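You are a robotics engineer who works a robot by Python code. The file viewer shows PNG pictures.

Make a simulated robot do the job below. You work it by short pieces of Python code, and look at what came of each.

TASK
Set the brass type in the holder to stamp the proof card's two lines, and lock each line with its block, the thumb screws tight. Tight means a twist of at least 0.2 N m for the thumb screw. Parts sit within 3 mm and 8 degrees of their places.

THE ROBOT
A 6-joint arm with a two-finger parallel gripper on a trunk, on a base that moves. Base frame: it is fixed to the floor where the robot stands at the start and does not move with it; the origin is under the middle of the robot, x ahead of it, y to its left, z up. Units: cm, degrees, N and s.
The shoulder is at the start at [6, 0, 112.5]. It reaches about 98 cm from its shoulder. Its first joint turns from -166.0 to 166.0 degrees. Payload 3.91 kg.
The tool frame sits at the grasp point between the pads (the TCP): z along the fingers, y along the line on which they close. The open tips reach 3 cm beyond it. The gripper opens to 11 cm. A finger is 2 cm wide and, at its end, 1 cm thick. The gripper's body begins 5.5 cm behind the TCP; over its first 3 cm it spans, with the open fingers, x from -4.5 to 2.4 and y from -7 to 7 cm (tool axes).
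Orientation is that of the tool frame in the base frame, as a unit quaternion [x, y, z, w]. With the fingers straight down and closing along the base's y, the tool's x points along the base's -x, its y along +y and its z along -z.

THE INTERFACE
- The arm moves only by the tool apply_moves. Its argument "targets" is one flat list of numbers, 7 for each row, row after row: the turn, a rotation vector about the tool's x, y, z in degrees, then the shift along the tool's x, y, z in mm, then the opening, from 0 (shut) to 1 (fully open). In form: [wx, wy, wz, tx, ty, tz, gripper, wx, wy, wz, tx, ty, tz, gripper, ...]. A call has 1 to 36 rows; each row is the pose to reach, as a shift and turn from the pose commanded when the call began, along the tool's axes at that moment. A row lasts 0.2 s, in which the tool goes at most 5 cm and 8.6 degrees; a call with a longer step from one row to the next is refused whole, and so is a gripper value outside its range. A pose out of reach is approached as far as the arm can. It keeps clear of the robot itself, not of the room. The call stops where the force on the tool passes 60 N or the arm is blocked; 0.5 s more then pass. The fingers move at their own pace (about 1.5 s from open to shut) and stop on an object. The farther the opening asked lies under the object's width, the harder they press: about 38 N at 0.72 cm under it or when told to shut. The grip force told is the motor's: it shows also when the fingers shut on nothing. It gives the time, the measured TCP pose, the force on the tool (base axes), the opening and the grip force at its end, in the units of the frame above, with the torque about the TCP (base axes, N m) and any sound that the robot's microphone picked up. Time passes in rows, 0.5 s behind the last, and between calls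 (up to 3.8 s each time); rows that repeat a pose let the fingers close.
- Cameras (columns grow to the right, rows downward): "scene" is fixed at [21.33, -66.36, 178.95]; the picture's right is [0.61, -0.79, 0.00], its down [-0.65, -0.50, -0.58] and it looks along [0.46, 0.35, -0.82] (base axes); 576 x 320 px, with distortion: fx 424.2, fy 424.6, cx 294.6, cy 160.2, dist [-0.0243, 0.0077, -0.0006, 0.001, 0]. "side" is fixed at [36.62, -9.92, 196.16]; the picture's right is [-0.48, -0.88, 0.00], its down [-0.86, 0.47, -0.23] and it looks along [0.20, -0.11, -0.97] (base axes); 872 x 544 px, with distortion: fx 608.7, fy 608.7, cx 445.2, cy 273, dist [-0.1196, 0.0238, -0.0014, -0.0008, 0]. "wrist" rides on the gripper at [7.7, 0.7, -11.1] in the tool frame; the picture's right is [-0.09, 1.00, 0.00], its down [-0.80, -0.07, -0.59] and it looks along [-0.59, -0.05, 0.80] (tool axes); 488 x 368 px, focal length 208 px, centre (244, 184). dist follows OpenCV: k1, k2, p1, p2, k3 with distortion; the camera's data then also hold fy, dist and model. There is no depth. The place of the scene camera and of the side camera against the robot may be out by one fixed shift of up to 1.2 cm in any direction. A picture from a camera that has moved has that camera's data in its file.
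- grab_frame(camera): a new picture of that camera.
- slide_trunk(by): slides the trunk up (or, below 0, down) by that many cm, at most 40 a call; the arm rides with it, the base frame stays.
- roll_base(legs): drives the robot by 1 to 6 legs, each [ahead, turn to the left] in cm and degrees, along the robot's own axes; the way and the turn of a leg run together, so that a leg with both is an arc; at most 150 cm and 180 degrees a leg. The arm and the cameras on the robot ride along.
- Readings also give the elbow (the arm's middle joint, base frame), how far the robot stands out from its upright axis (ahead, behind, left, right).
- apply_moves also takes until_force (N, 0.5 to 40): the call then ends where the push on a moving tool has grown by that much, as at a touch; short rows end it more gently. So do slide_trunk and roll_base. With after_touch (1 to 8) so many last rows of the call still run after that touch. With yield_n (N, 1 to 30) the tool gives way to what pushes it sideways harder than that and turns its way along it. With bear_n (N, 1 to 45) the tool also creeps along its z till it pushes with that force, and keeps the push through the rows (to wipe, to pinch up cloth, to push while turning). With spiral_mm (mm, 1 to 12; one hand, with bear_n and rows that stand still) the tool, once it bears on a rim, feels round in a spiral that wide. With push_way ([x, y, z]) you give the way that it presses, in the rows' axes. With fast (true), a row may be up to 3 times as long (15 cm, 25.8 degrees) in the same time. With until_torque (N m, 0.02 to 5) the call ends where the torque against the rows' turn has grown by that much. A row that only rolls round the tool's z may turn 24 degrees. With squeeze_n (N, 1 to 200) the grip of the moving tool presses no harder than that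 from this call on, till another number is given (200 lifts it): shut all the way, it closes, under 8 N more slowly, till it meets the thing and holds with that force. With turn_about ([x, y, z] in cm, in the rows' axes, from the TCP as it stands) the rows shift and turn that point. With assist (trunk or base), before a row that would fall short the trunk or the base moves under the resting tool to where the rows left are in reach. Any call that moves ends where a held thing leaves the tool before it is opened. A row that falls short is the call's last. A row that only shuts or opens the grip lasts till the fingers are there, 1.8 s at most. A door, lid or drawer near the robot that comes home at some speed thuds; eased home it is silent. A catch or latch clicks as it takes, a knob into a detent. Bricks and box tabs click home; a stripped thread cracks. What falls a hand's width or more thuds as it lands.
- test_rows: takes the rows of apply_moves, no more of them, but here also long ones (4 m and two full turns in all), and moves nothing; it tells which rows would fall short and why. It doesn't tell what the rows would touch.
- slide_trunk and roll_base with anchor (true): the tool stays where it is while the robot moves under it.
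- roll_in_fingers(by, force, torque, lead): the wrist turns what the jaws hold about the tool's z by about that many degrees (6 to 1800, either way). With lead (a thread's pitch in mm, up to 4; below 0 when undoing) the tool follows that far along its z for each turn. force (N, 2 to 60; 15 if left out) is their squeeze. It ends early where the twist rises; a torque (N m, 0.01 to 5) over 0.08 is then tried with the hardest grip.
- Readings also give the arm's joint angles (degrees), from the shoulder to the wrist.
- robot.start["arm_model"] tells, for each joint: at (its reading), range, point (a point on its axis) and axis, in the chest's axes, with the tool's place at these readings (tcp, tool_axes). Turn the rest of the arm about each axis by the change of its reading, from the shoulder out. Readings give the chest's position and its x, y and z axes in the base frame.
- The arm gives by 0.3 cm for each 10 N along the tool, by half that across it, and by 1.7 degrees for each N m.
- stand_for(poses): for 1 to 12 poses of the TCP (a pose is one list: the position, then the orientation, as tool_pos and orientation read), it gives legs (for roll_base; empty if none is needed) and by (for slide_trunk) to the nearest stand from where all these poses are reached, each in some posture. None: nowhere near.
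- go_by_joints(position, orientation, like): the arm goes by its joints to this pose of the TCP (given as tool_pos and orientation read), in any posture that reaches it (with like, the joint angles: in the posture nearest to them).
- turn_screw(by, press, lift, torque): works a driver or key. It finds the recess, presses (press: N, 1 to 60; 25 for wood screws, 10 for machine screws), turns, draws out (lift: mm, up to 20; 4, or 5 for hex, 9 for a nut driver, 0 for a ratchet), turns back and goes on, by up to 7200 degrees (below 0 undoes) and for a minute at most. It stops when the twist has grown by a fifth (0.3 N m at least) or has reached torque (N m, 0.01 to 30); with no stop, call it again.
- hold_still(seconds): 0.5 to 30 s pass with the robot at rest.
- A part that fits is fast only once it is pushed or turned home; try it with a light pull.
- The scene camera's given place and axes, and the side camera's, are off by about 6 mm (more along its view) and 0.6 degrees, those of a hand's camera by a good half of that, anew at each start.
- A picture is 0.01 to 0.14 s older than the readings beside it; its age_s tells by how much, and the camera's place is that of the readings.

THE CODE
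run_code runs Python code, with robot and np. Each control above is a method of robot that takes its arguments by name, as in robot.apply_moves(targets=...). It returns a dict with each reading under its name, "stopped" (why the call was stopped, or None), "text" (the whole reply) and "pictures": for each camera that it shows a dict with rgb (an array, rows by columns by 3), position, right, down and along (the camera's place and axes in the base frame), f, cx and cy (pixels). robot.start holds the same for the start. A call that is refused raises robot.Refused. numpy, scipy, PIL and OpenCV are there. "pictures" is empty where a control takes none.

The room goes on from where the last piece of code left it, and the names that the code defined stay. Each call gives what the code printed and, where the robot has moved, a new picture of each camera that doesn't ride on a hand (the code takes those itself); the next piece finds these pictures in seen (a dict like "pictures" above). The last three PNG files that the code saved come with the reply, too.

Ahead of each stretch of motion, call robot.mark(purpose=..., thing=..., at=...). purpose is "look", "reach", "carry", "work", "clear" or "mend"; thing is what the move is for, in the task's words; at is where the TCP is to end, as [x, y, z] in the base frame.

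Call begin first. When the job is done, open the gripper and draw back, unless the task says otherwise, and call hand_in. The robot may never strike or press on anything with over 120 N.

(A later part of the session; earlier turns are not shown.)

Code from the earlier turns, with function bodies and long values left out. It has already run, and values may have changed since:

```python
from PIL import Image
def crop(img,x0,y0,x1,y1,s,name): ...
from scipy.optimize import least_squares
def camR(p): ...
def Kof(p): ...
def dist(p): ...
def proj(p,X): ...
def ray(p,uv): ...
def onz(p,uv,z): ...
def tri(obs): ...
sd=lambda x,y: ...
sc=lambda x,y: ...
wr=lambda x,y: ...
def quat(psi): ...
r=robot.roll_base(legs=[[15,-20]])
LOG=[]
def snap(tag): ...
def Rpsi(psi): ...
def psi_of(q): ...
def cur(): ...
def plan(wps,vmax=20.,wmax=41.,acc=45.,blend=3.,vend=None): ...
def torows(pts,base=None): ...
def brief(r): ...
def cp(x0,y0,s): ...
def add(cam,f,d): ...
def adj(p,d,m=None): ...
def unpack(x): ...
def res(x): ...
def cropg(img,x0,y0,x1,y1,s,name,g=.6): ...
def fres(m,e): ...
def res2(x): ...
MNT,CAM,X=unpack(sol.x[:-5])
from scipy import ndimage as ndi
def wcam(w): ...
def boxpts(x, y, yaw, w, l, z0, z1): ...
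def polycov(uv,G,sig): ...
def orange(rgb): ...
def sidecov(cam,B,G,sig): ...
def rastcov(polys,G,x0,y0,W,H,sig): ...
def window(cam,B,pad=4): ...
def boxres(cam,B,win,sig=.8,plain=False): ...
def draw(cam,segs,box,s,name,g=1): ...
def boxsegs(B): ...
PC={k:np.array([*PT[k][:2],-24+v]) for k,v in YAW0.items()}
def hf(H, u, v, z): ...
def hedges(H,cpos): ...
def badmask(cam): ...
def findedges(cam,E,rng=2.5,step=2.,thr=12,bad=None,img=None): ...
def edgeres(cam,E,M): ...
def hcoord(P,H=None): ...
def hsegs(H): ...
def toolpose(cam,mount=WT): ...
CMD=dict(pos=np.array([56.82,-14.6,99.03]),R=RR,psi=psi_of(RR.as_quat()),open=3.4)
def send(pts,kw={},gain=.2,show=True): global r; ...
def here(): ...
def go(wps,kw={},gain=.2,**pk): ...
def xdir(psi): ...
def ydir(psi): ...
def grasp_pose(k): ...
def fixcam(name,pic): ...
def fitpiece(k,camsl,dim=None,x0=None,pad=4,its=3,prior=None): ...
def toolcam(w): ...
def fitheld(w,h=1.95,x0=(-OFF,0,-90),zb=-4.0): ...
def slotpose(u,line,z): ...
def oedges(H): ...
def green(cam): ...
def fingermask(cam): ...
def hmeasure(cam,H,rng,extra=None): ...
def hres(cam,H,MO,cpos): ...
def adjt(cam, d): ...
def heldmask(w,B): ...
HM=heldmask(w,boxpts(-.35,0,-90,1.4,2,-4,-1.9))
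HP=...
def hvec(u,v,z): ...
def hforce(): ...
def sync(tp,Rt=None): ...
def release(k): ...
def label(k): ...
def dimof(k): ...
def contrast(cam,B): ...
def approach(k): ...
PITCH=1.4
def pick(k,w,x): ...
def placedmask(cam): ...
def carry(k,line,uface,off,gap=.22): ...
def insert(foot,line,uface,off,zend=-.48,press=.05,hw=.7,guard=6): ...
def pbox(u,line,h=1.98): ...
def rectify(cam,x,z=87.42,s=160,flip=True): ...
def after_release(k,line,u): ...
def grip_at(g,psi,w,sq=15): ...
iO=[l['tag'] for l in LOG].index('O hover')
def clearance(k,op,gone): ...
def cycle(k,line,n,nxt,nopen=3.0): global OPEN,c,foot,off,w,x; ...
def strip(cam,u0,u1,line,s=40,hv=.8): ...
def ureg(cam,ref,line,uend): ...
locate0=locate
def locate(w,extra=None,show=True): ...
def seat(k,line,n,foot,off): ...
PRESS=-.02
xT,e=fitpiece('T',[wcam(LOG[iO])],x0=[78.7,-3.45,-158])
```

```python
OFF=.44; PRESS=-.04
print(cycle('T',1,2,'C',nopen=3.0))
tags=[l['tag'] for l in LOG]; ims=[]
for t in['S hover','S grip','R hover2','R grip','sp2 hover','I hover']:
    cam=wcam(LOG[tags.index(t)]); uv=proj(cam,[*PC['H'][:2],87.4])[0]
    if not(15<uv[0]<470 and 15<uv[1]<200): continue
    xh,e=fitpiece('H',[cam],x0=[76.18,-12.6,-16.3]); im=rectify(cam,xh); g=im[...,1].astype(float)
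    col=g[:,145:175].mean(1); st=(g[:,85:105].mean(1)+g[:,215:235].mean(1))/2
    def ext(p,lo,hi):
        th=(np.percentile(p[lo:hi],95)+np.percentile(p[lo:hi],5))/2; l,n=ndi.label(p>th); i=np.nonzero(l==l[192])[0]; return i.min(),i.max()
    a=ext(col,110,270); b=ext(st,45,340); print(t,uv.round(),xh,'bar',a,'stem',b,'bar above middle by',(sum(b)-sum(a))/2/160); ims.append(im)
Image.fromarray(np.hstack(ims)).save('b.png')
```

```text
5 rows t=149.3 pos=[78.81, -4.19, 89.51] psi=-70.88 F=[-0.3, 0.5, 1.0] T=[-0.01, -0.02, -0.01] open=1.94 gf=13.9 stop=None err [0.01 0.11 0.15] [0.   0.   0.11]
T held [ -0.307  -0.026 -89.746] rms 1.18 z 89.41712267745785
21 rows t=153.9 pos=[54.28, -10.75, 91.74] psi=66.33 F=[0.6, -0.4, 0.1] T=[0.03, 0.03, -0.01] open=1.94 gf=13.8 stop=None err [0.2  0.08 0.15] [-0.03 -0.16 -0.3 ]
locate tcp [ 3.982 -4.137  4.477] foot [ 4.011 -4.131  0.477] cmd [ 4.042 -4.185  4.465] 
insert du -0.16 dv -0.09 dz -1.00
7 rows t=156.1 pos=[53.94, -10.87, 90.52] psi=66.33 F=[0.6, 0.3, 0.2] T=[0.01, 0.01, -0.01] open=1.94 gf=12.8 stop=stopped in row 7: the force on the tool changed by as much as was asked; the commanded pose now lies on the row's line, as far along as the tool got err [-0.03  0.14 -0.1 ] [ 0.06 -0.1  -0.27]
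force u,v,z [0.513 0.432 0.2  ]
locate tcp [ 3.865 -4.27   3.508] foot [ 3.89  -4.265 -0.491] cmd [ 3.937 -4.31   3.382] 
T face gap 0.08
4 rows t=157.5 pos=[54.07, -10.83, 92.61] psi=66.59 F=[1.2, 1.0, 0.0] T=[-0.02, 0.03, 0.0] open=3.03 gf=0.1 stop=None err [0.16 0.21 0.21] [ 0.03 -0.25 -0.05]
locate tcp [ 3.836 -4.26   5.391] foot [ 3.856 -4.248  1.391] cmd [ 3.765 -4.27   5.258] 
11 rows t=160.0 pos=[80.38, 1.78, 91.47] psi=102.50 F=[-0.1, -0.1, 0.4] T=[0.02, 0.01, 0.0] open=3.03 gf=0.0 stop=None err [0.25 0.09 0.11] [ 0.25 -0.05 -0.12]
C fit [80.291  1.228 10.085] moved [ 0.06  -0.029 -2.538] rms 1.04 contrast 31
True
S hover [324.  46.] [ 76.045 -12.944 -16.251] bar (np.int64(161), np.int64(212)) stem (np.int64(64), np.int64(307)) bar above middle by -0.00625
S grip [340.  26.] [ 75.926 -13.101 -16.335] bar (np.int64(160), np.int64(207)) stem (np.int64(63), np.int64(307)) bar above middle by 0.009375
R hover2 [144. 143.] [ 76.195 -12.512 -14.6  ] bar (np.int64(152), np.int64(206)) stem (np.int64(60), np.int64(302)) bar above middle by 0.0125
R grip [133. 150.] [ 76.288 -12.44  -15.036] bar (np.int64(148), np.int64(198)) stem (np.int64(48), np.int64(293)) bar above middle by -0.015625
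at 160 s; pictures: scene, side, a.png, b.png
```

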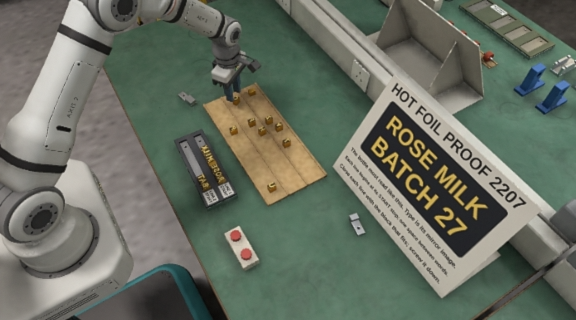

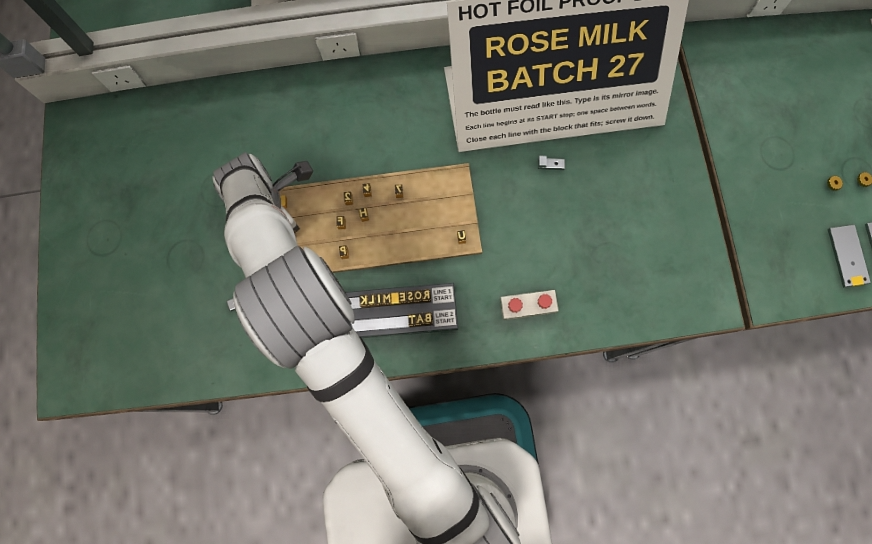

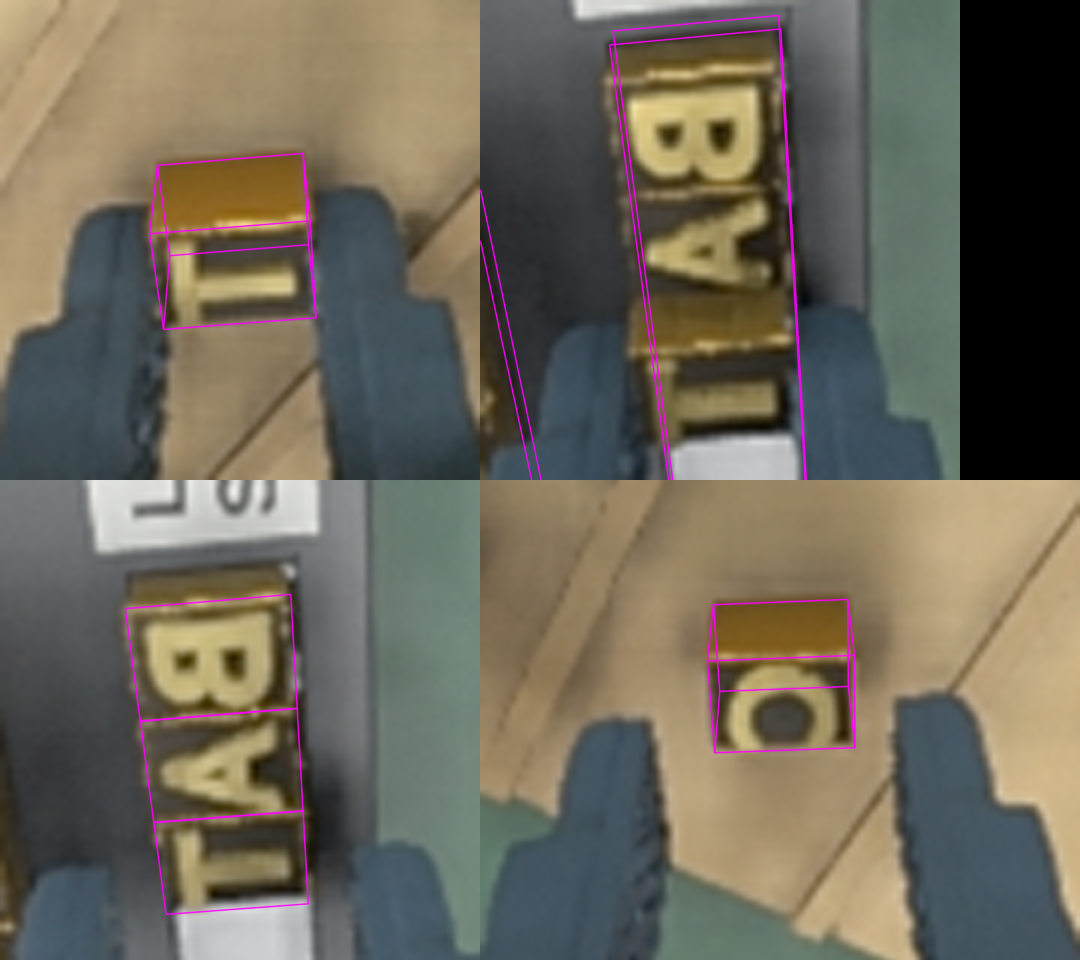

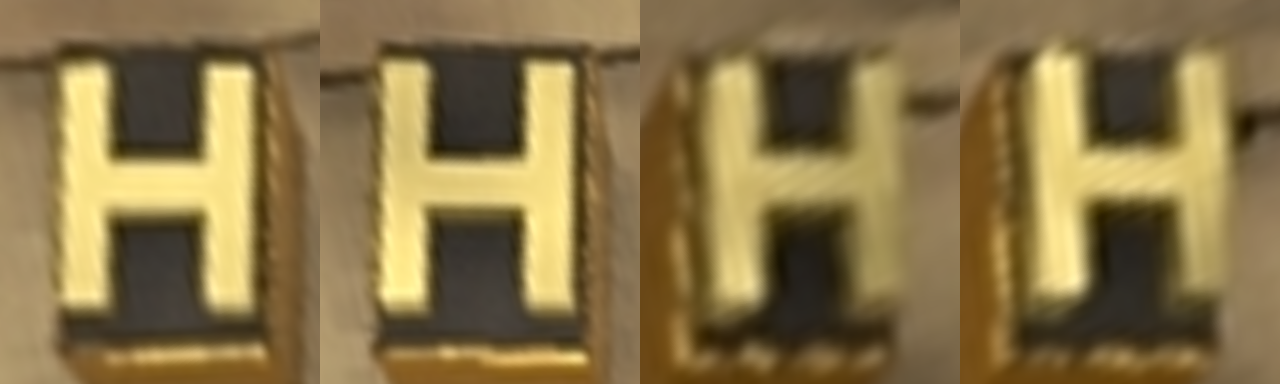

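```python
PC['H']=np.array([76.2,-12.52,-16.3]); PRESS=-.03
print(cycle('C',1,3,'H',nopen=2.8))
```

```text
5 rows t=162.2 pos=[80.08, 1.75, 89.32] psi=100.14 F=[0.5, -0.6, 0.9] T=[0.03, 0.04, -0.01] open=1.92 gf=13.6 stop=None err [-0.01  0.09 -0.04] [ 0.01 -0.16  0.05]
C held [ -0.469  -0.025 -89.877] rms 1.06 z 89.44296052541287
12 rows t=165.0 pos=[54.53, -9.29, 91.71] psi=66.43 F=[0.4, 0.0, -0.4] T=[0.01, -0.02, 0.02] open=1.92 gf=13.5 stop=None err [-0.17  0.11  0.12] [-0.13  0.19 -0.21]
locate tcp [ 5.525 -4.253  4.455] foot [ 5.53  -4.251  0.455] cmd [ 5.592 -4.22   4.462] 
insert du -0.13 dv 0.03 dz -0.97
7 rows t=166.6 pos=[54.75, -9.36, 90.65] psi=66.43 F=[0.4, 0.7, 0.0] T=[0.03, 0.0, -0.07] open=1.92 gf=14.0 stop=None err [0.15 0.21 0.03] [-0.16  0.03 -0.19]
force u,v,z [0.801 0.09  0.   ]
locate tcp [ 5.476 -4.203  3.515] foot [ 5.491 -4.204 -0.485] cmd [ 5.394 -4.222  3.48 ] 
C face gap 0.12
4 rows t=168.3 pos=[54.76, -9.39, 92.42] psi=66.43 F=[0.7, -0.1, 1.3] T=[0.01, -0.04, 0.0] open=2.83 gf=0.1 stop=None err [0.16 0.18 0.  ] [-0.06  0.1  -0.19]
locate tcp [ 5.465 -4.2    5.26 ] foot [ 5.478 -4.209  1.26 ] cmd [ 5.394 -4.222  5.28 ] 
9 rows t=170.4 pos=[76.58, -12.11, 91.29] psi=73.42 F=[0.4, 0.1, -0.5] T=[0.02, 0.01, 0.02] open=2.83 gf=0.0 stop=None err [ 0.26 -0.01 -0.07] [ 0.32 -0.05 -0.28]
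H fit [ 76.141 -12.704 -15.275] moved [-0.059 -0.184  1.025] rms 1.06 contrast 39
True
at 170 s; pictures: scene, side, a.png
```

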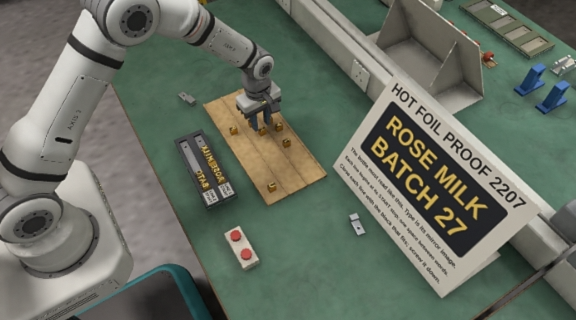

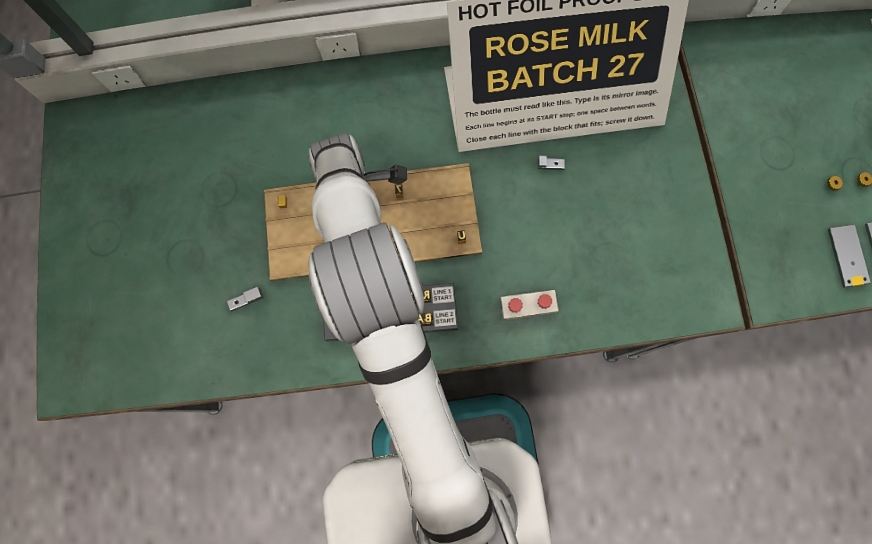

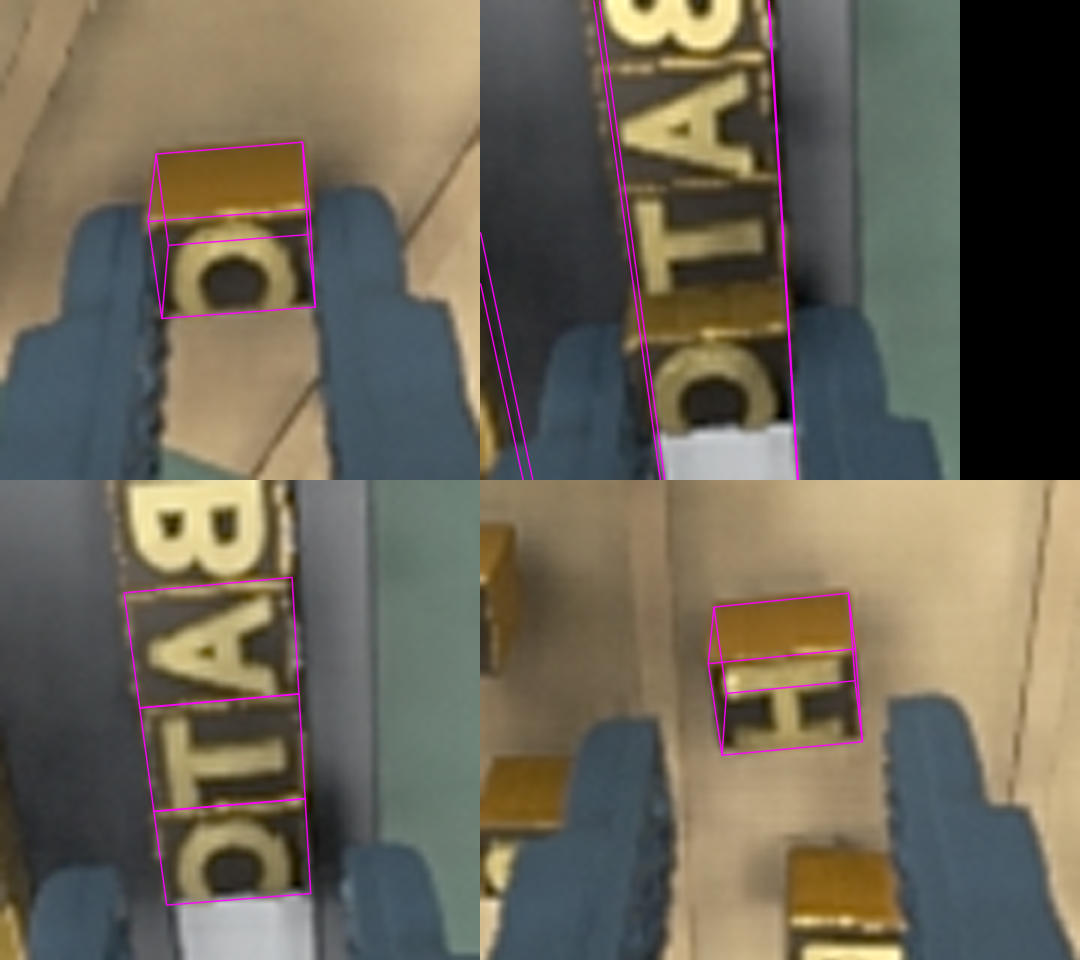

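```python
PRESS=-.01; OFF=.42
print(cycle('H',1,4,'sp1',nopen=3.0))
```

```text
5 rows t=172.8 pos=[76.08, -11.93, 89.5] psi=74.47 F=[-0.3, 0.9, 1.1] T=[-0.01, 0.04, -0.04] open=1.95 gf=15.7 stop=None err [-0.08  0.21  0.14] [ 0.23 -0.11 -0.25]
H held [ -0.462  -0.027 -90.1  ] rms 1.12 z 89.31352309548808
10 rows t=175.2 pos=[55.33, -7.98, 91.65] psi=66.74 F=[0.4, -1.0, -0.8] T=[0.04, 0.02, 0.01] open=1.95 gf=14.8 stop=None err [0.08 0.14 0.06] [ 0.06 -0.1   0.11]
locate tcp [ 6.874 -4.142  4.43 ] foot [ 6.904 -4.149  0.43 ] cmd [ 6.998 -4.198  4.456] 
insert du -0.13 dv -0.07 dz -0.95
7 rows t=176.8 pos=[55.22, -8.18, 90.69] psi=66.59 F=[1.7, 2.4, -0.1] T=[0.05, -0.04, 0.01] open=1.95 gf=14.8 stop=None err [0.08 0.15 0.07] [ 0.06 -0.1  -0.06]
force u,v,z [ 2.877  0.609 -0.1  ]
locate tcp [ 6.835 -4.26   3.499] foot [ 6.861 -4.264 -0.501] cmd [ 6.742 -4.213  3.48 ] 
H face gap 0.10
4 rows t=178.4 pos=[55.06, -8.16, 92.24] psi=66.59 F=[-0.1, 0.9, 0.7] T=[-0.01, -0.01, 0.02] open=3.03 gf=0.1 stop=None err [-0.08  0.17 -0.18] [ 0.06 -0.1  -0.06]
locate tcp [ 6.768 -4.313  5.184] foot [ 6.786 -4.314  1.184] cmd [ 6.742 -4.213  5.28 ] 
12 rows t=181.3 pos=[86.52, 0.44, 91.43] psi=65.25 F=[0.4, 0.0, -0.8] T=[-0.02, 0.01, 0.05] open=3.03 gf=0.0 stop=None err [0.19 0.15 0.07] [-0.22  0.13 -0.03]
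sp1 fit [ 86.124  -0.123 -25.217] moved [-0.034 -0.031 -0.502] rms 0.64 contrast 37
True
at 181 s; pictures: scene, side, a.png
```

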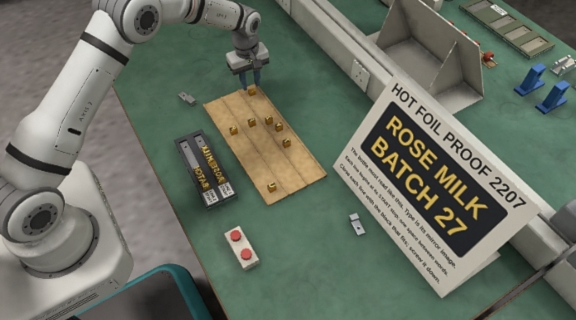

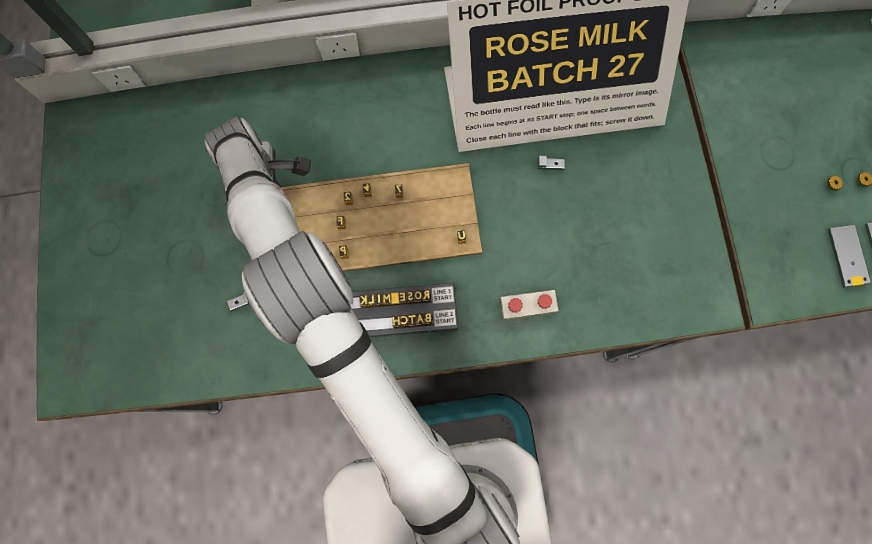

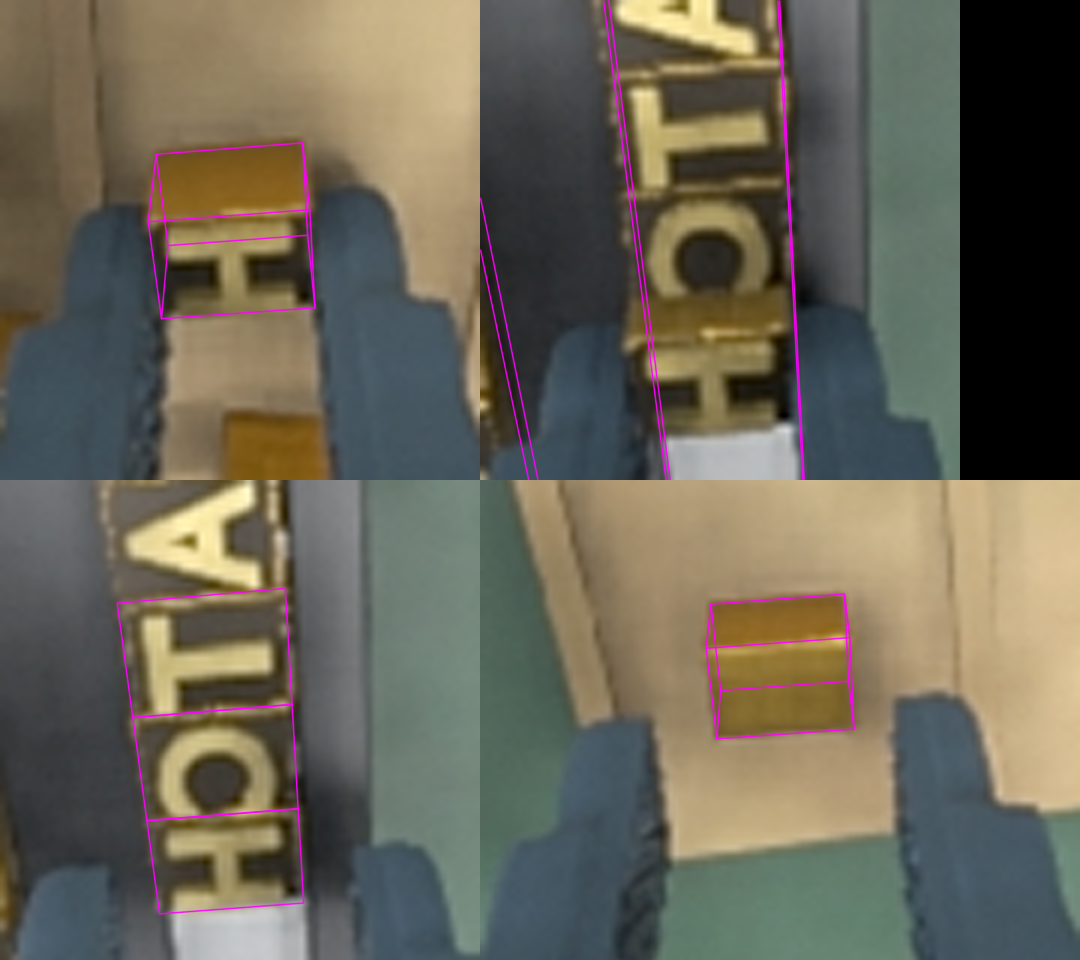

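```python
PC['n2']=np.array([80.5,-11.42,-21.6]); PRESS=-.03
print(cycle('sp1',1,5,'n2',nopen=3.0))
```

```text
5 rows t=183.5 pos=[86.35, 0.4, 89.47] psi=64.52 F=[0.1, 0.1, 0.3] T=[0.0, -0.05, 0.01] open=1.93 gf=13.8 stop=None err [0.11 0.13 0.11] [-0.06  0.1  -0.26]
sp1 held [ -0.41   -0.013 -88.982] rms 0.75 z 89.35649011946694
13 rows t=186.6 pos=[55.87, -6.86, 91.56] psi=66.59 F=[0.2, -0.2, -0.4] T=[0.0, 0.01, -0.03] open=1.93 gf=13.3 stop=None err [ 0.09  0.02 -0.03] [ 0.16 -0.03 -0.05]
locate tcp [ 8.265 -4.146  4.459] foot [ 8.291 -4.157  0.459] cmd [ 8.336 -4.193  4.447] ureg 0.02 q 0.95
insert du -0.15 dv -0.06 dz -0.98
7 rows t=188.1 pos=[55.85, -6.93, 90.69] psi=66.59 F=[0.3, 1.3, 0.0] T=[0.02, 0.02, -0.04] open=1.93 gf=13.6 stop=None err [0.16 0.14 0.07] [ 0.28 -0.22 -0.04]
force u,v,z [ 1.312 -0.24   0.   ]
locate tcp [ 8.142 -4.201  3.532] foot [ 8.179 -4.212 -0.467] cmd [ 8.115 -4.21   3.48 ] ureg 0.01 q 0.94
sp1 face gap 0.07
4 rows t=189.5 pos=[55.83, -6.91, 92.46] psi=66.59 F=[-0.1, -1.7, 0.8] T=[-0.01, -0.03, 0.02] open=3.01 gf=0.1 stop=None err [0.14 0.16 0.04] [ 0.28 -0.22 -0.04]
locate tcp [ 8.144 -4.233  5.337] foot [ 8.185 -4.238  1.337] cmd [ 8.115 -4.21   5.28 ] ureg 0.01 q 0.95
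10 rows t=191.9 pos=[80.68, -10.84, 91.38] psi=68.49 F=[0.4, -0.6, 0.4] T=[0.01, -0.04, -0.01] open=3.01 gf=0.0 stop=None err [0.03 0.19 0.02] [-0.1   0.35  0.09]
n2 fit [ 80.522 -11.521 -21.805] moved [ 0.022 -0.101 -0.205] rms 1.04 contrast 39
True
at 192 s; pictures: scene, side, a.png
```

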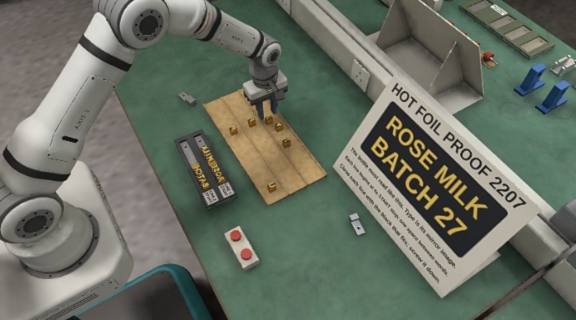

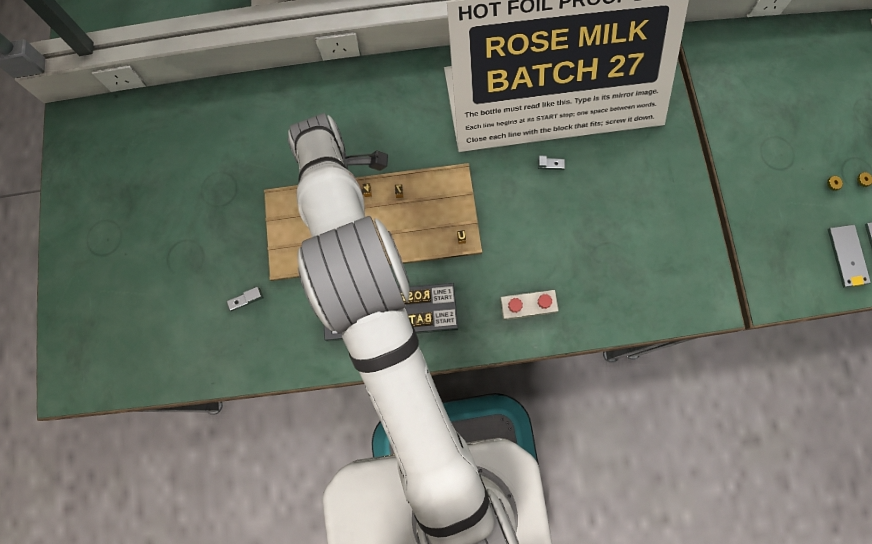

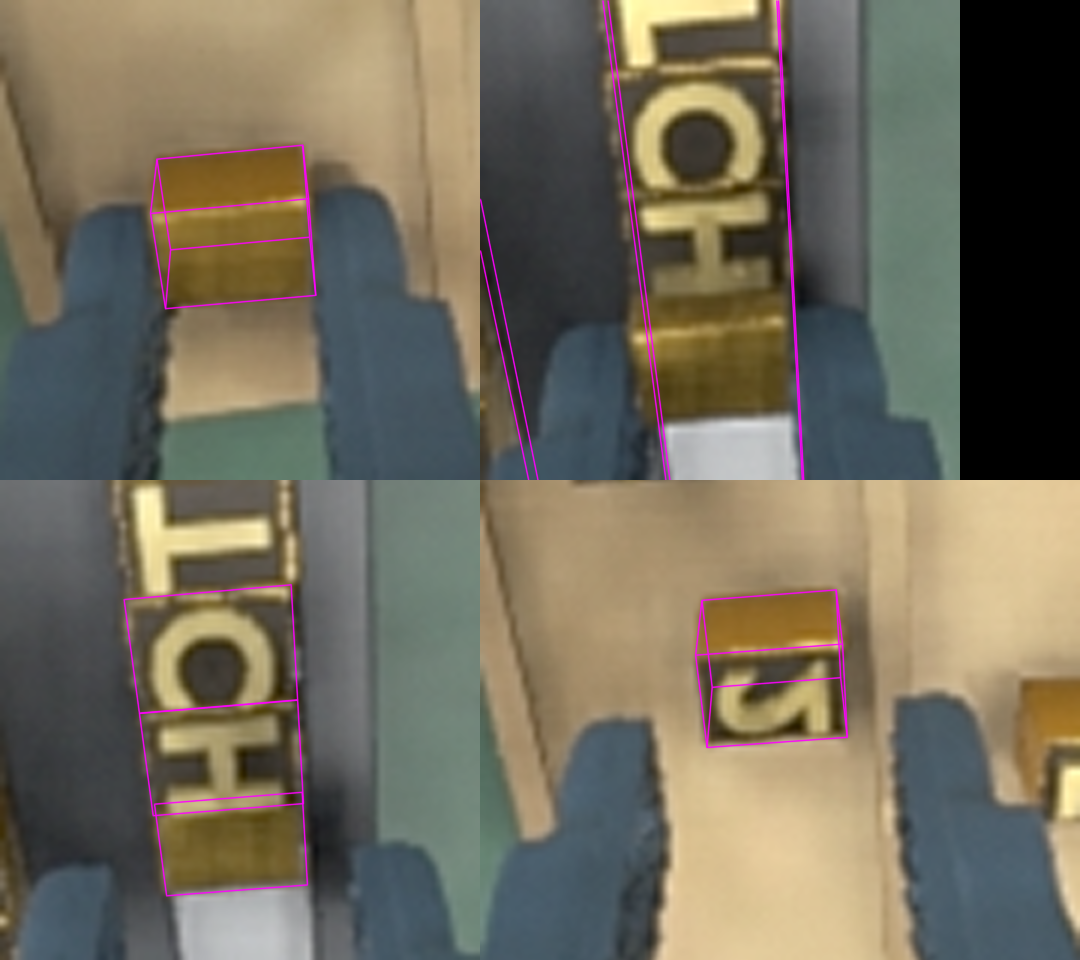

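```python
PC['n7']=np.array([77.2,-20.5,-22.5])
print(cycle('n2',1,6,'n7',nopen=3.0))
```

```text
5 rows t=194.1 pos=[80.68, -11.05, 89.33] psi=68.14 F=[0.3, -0.1, 0.1] T=[-0.01, -0.01, -0.01] open=1.9 gf=12.7 stop=None err [ 0.08  0.13 -0.03] [ 0.13 -0.19 -0.05]
n2 held [ -0.328  -0.032 -89.577] rms 0.94 z 89.38455795879177
11 rows t=196.6 pos=[56.13, -5.67, 91.64] psi=66.49 F=[0.3, 0.2, -0.4] T=[0.04, -0.01, 0.0] open=1.9 gf=13.6 stop=None err [-0.17  0.    0.05] [ 0.16 -0.03 -0.15]
locate tcp [ 9.511 -4.313  4.43 ] foot [ 9.522 -4.313  0.43 ] cmd [ 9.641 -4.217  4.455] ureg 0.02 q 0.94
insert du -0.06 dv 0.09 dz -0.95
7 rows t=198.2 pos=[56.34, -5.75, 90.69] psi=66.49 F=[-2.1, 1.2, 0.3] T=[0.04, 0.05, 0.02] open=1.9 gf=13.3 stop=None err [0.13 0.1  0.07] [ 0.25  0.03 -0.13]
force u,v,z [ 0.269 -2.404  0.3  ]
locate tcp [ 9.515 -4.19   3.544] foot [ 9.524 -4.197 -0.456] cmd [ 9.447 -4.221  3.48 ] ureg 0.04 q 0.94
n2 face gap 0.10
4 rows t=199.6 pos=[56.35, -5.51, 92.48] psi=66.49 F=[-0.1, -0.6, 0.3] T=[0.02, -0.01, 0.0] open=3.02 gf=0.1 stop=None err [0.14 0.34 0.06] [-0.22 -0.28 -0.13]
locate tcp [ 9.617 -4.187  5.365] foot [ 9.614 -4.169  1.365] cmd [ 9.447 -4.221  5.28 ] ureg 0.05 q 0.94
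10 rows t=202.1 pos=[77.51, -20.08, 91.41] psi=67.57 F=[-1.4, -0.6, -0.4] T=[-0.02, -0.04, 0.02] open=3.02 gf=0.0 stop=None err [0.15 0.03 0.05] [-0.13 -0.22  0.07]
n7 fit [ 77.193 -20.596 -23.709] moved [-0.007 -0.096 -1.209] rms 0.95 contrast 35
True
at 202 s; pictures: scene, side, a.png
```

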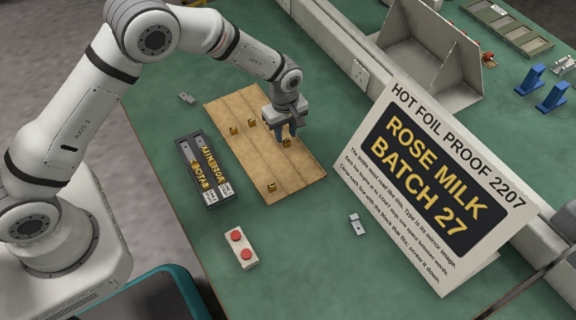

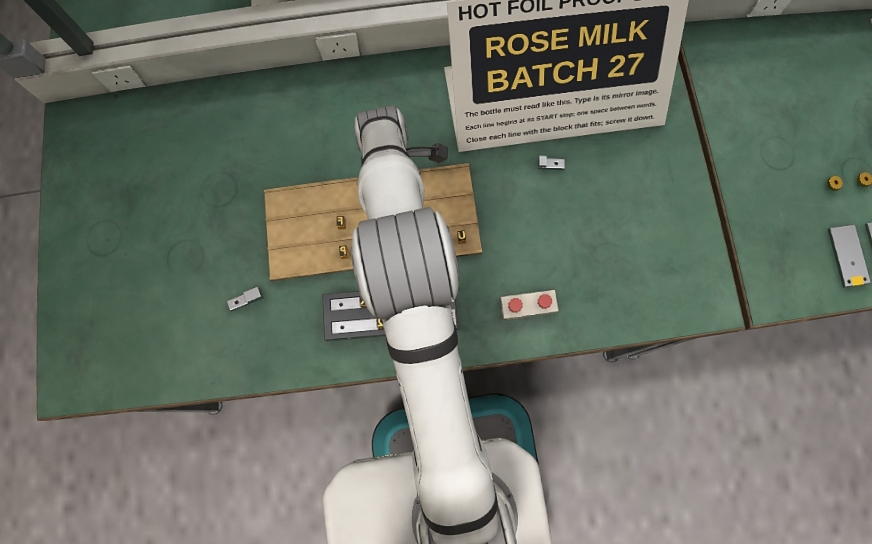

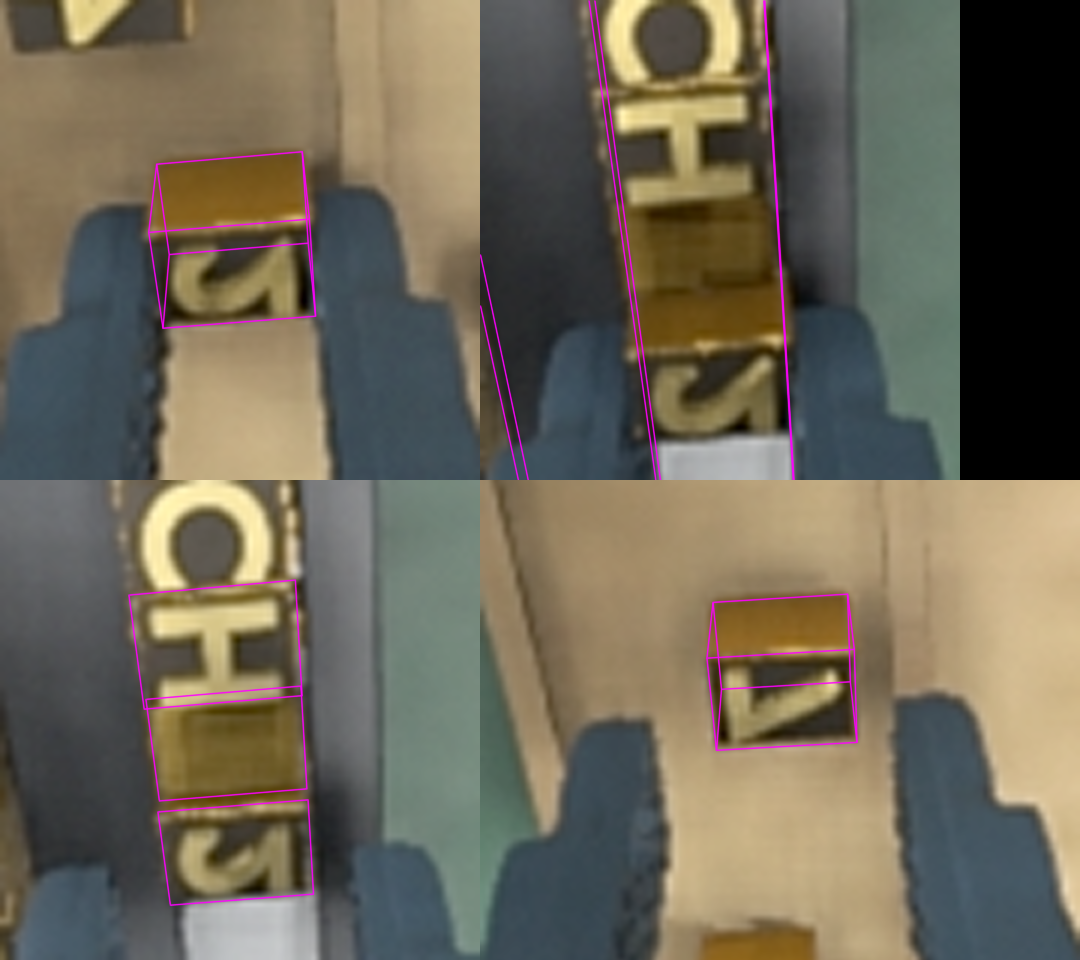

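```python
PRESS=0.0
print(cycle('n7',1,7,None,nopen=3.0))
tags=[l['tag'] for l in LOG]
BS=np.array([68.3,-49.7,85.3]); BL=np.array([72.5,15,85.3])
for l in LOG:
    cam=wcam(l)
    for nm,P in(('S',BS),('L',BL)):
        if (P-cam['position'])@cam['along']>3:
            uv=proj(cam,P)[0]
            if 10<uv[0]<478 and 10<uv[1]<205: print(nm,l['tag'],uv.round(),np.linalg.norm(P-cam['position']).round())
def around(cam,P,hw,s):
    uv=proj(cam,P)[0]; return draw(cam,[],(uv[0]-hw,uv[1]-hw,uv[0]+hw,uv[1]+hw),s,None)
Image.fromarray(np.vstack([np.hstack([around(CAM['side'],P,25,11),around(CAM['scene'],P,25,11)]) for P in(BS,BL)])).save('b.png')
```

```text
5 rows t=204.6 pos=[77.28, -20.0, 89.35] psi=66.43 F=[0.1, 0.0, 0.7] T=[-0.01, 0.0, 0.01] open=1.92 gf=12.8 stop=None err [ 0.04  0.18 -0.01] [-0.1  -0.06  0.14]
n7 held [ -0.435  -0.028 -89.616] rms 1.06 z 89.33230608640622
11 rows t=207.3 pos=[57.03, -4.28, 91.45] psi=66.43 F=[-1.1, 0.1, -0.8] T=[-0.03, 0.0, 0.0] open=1.92 gf=12.8 stop=None err [ 0.13  0.01 -0.14] [ 0.    0.   -0.21]
locate tcp [11.098 -4.192  4.314] foot [11.104 -4.189  0.314] cmd [11.16  -4.189  4.436] ureg 0.03 q 0.86
insert du -0.17 dv -0.03 dz -0.83
7 rows t=209.0 pos=[56.85, -4.32, 90.85] psi=66.49 F=[2.3, 4.2, 0.7] T=[0.09, -0.1, 0.04] open=1.92 gf=12.8 stop=None err [0.06 0.17 0.23] [ 0.03 -0.25 -0.12]
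force u,v,z [4.768 0.446 0.7  ]
locate tcp [11.017 -4.26   3.662] foot [11.033 -4.247 -0.338] cmd [10.929 -4.223  3.48 ] ureg -0.01 q 0.88
n7 face gap 0.10
4 rows t=210.9 pos=[56.83, -4.33, 92.53] psi=66.33 F=[-0.8, 0.7, -0.6] T=[-0.01, -0.04, -0.01] open=3.03 gf=0.1 stop=None err [0.04 0.16 0.11] [ 0.06 -0.1  -0.28]
locate tcp [10.947 -4.256  5.385] foot [10.96  -4.25   1.385] cmd [10.929 -4.223  5.28 ] ureg 0.05 q 0.89
True
S way1 [ 70. 168.] 45.0
L sp1 hover [423. 192.] 30.0
L sp1 grip [437. 203.] 28.0
at 211 s; pictures: scene, side, a.png, b.png
```

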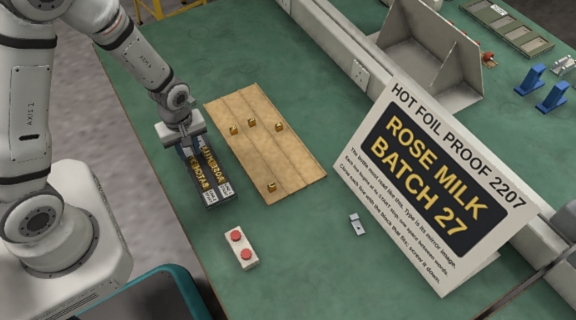

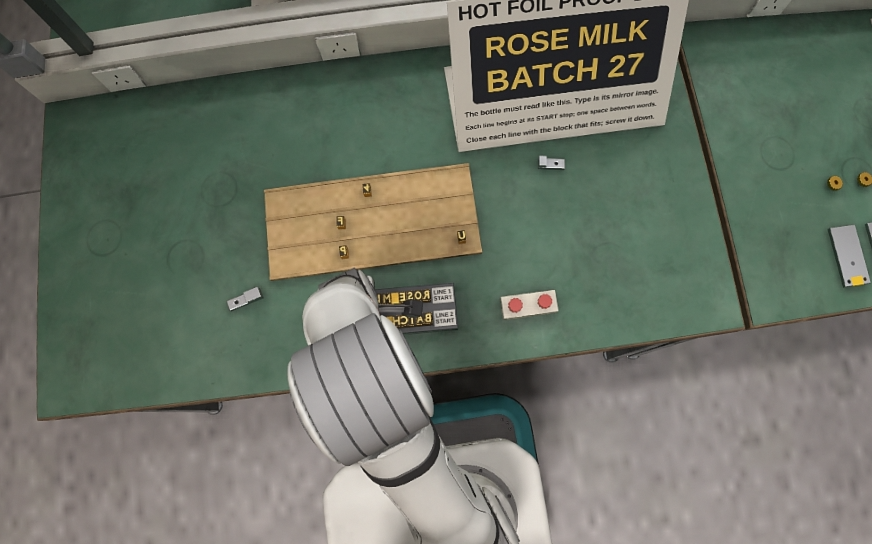

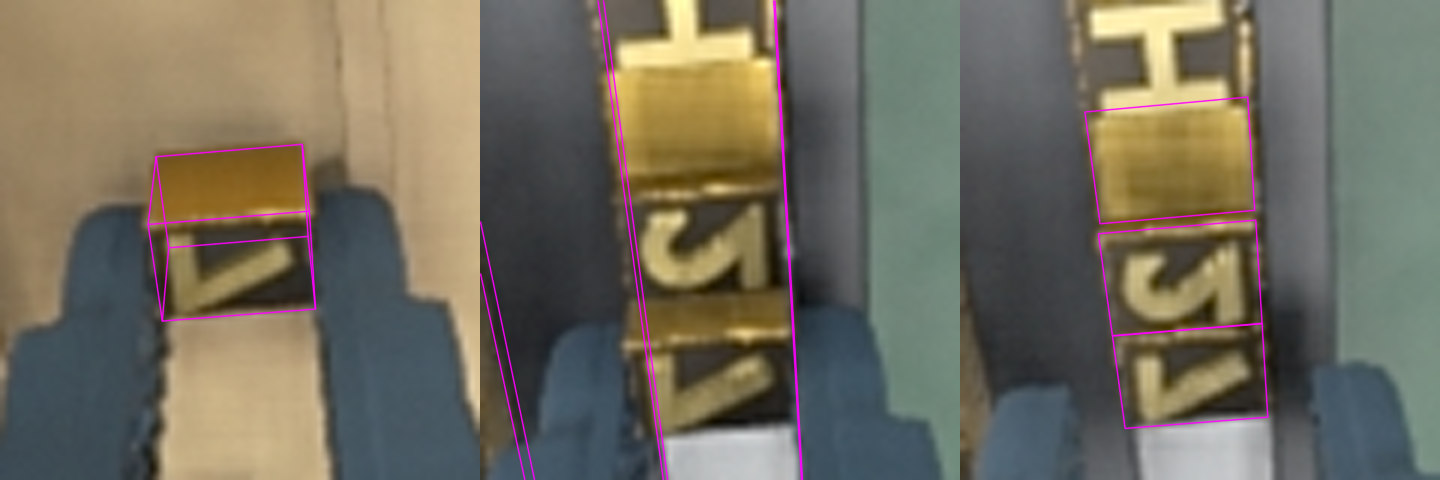

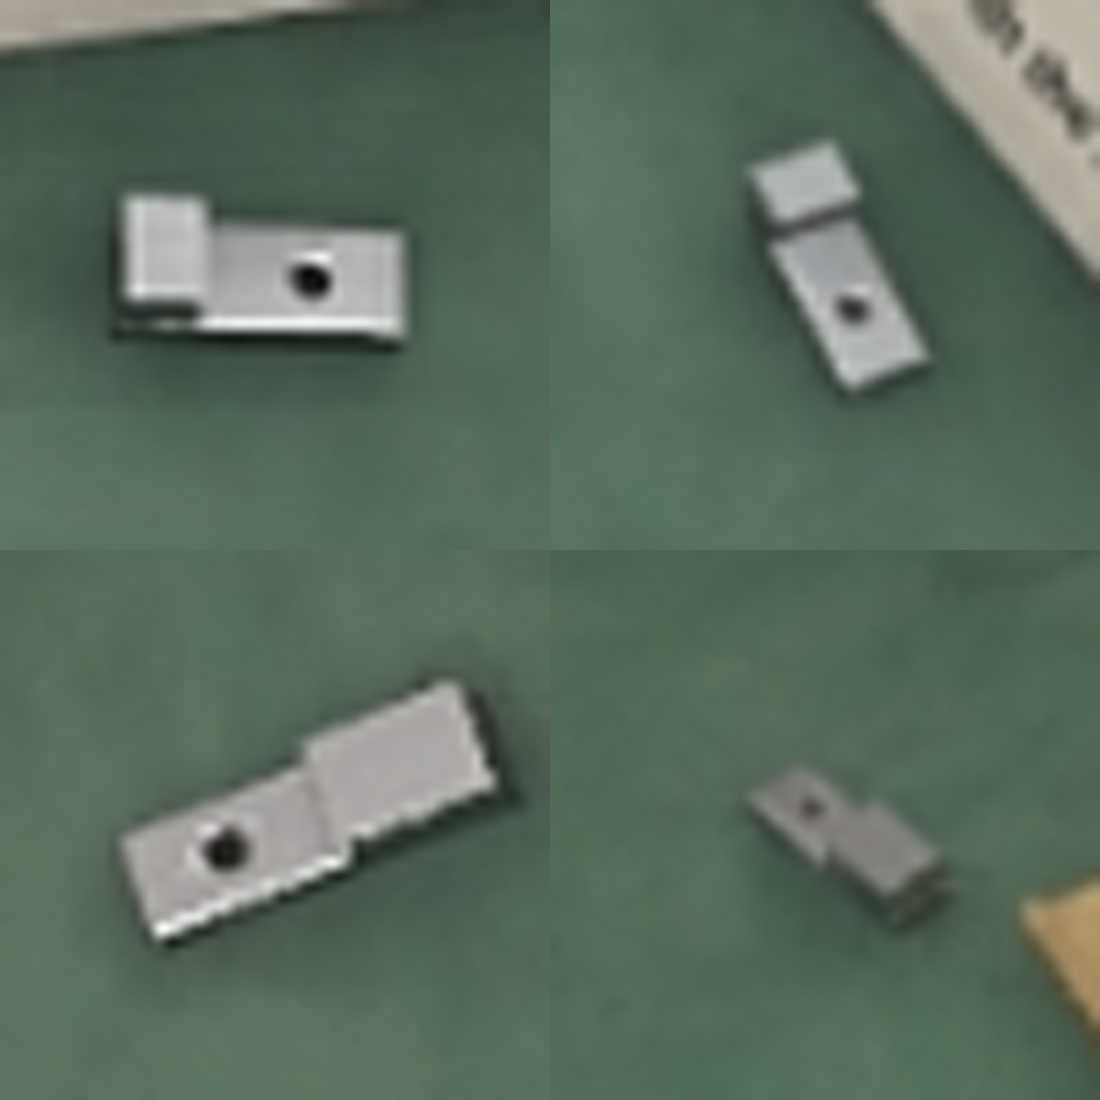

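```python
def org(cam,P): uv=proj(cam,P)[0]; return cp(int(uv[0]-25),int(uv[1]-25),11)
def bf(b,a,s,z):
    # block frame: origin at the nose's foot; a runs back toward the hole, s to the left of the nose direction
    c,s_=np.cos(np.radians(b[2])),np.sin(np.radians(b[2])); return np.array([b[0]-a*c-s*s_,b[1]-a*s_+s*c,z])
BO=[]
def addb(k,camn,P,dx,dy,d):
    f=org(CAM[camn],P)
    for nm,(X_,Y_) in d.items(): BO.append((k,CAM[camn],nm,f(X_-dx,Y_-dy)))
addb('S','side',BS,0,0,{('n',-1):(122,193),('r',-1):(207,196),('r',1):(207,302),('n',1):(122,299),('t',-1):(406,232),('t',1):(404,333),('h',0):(310,276)})
addb('S','scene',BS,550,0,{('n',-1):(833,140),('n',1):(748,168),('r',1):(778,227),('r',-1):(862,200),('t',-1):(931,357),('t',1):(848,393),('h',0):(852,308)})
addb('L','side',BL,0,550,{('n',1):(456,679),('n',-1):(498,783),('r',1):(302,746),('r',-1):(342,846),('t',1):(119,841),('t',-1):(158,943),('h',0):(222,848)})
addb('L','scene',BL,550,550,{('t',-1):(745,797),('t',1):(804,765),('r',1):(877,803),('n',1):(945,858),('n',-1):(888,895),('r',-1):(825,838),('h',0):(811,806)})
def bpt(x,k,nm):
    b=x[:3] if k=='S' else x[3:6]; z1,z2,W,Lr,Lh,Lt,ex=x[6:]; e=0 if k=='S' else ex
    a={'n':0,'r':Lr+e,'h':Lh+e,'t':Lt+e}[nm[0]]; return bf(b,a,nm[1]*W/2,z2 if nm[0] in'nr' else z1)
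s_=least_squares(lambda x:np.concatenate([proj(c,bpt(x,k,nm))[0]-uv for k,c,nm,uv in BO]),[69,-47,60,70,12,-100,85.5,86.6,2,1.4,3.6,5.2,1.4])
BX=s_.x; print(BX,np.abs(s_.fun).max())
tags=[l['tag'] for l in LOG]
def bsegs(b,e,z0,z1,z2,Lr,Lh,Lt,W=2.):
    o=[np.array([bf(b,a,s*W/2,z) for a,s in((0,1),(L_,1),(L_,-1),(0,-1),(0,1))]) for L_,z in((Lr+e,z2),(Lt+e,z1),(Lt+e,z0))]
    o.append(np.array([bf(b,Lh+e+.35*np.cos(t),.35*np.sin(t),z1) for t in np.linspace(0,6.283,20)])); return o
def arounds(cam,P,hw,s,segs,g=1):
    uv=proj(cam,P)[0]; x0=int(min(max(uv[0]-hw,0),cam['rgb'].shape[1]-2*hw)); y0=int(max(uv[1]-hw,0)); return draw(cam,segs,(x0,y0,x0+2*hw,y0+2*hw),s,None,g)
sS=bsegs(BX[:3],0,85.0,BX[6],BX[7],*BX[9:12]); sL=bsegs(BX[3:6],BX[12],85.0,BX[6],BX[7],*BX[9:12])
c1,c2=CAM[2],wcam(LOG[tags.index('sp1 hover')])
Image.fromarray(np.vstack([np.hstack([arounds(c1,BS,30,10,s1),arounds(c2,BL,30,10,s2)]) for s1,s2 in(([],[]),(sS,sL))])).save('a.png')
# holes in the slots, from the close view on the way to O
cO=locate0(LOG[tags.index('O hover')],placedmask(wcam(LOG[tags.index('O hover')])))[0]
circ=[np.array([hf(HP,16.35+.33*np.cos(t),-HP[6]*l+.33*np.sin(t),-.62) for t in np.linspace(0,6.283,20)]) for l in(0,1)]
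draw(cO,circ+hsegs(HP),(360,40,488,110),10,'b.png');
```

```text
[ 69.924 -47.227  58.762  72.242  11.16  -95.066  85.267  86.205   1.968   1.519   3.558   5.218   1.331] 0.7066653813429298
locate n 101 0 rms 0.39 tcp [21.377 10.874  4.309] foot [21.386 10.886  0.309] rot [ 0.051 -0.209 -0.201] cmd [10.947 -4.256  5.385]
at 211 s; pictures: a.png, b.png
```

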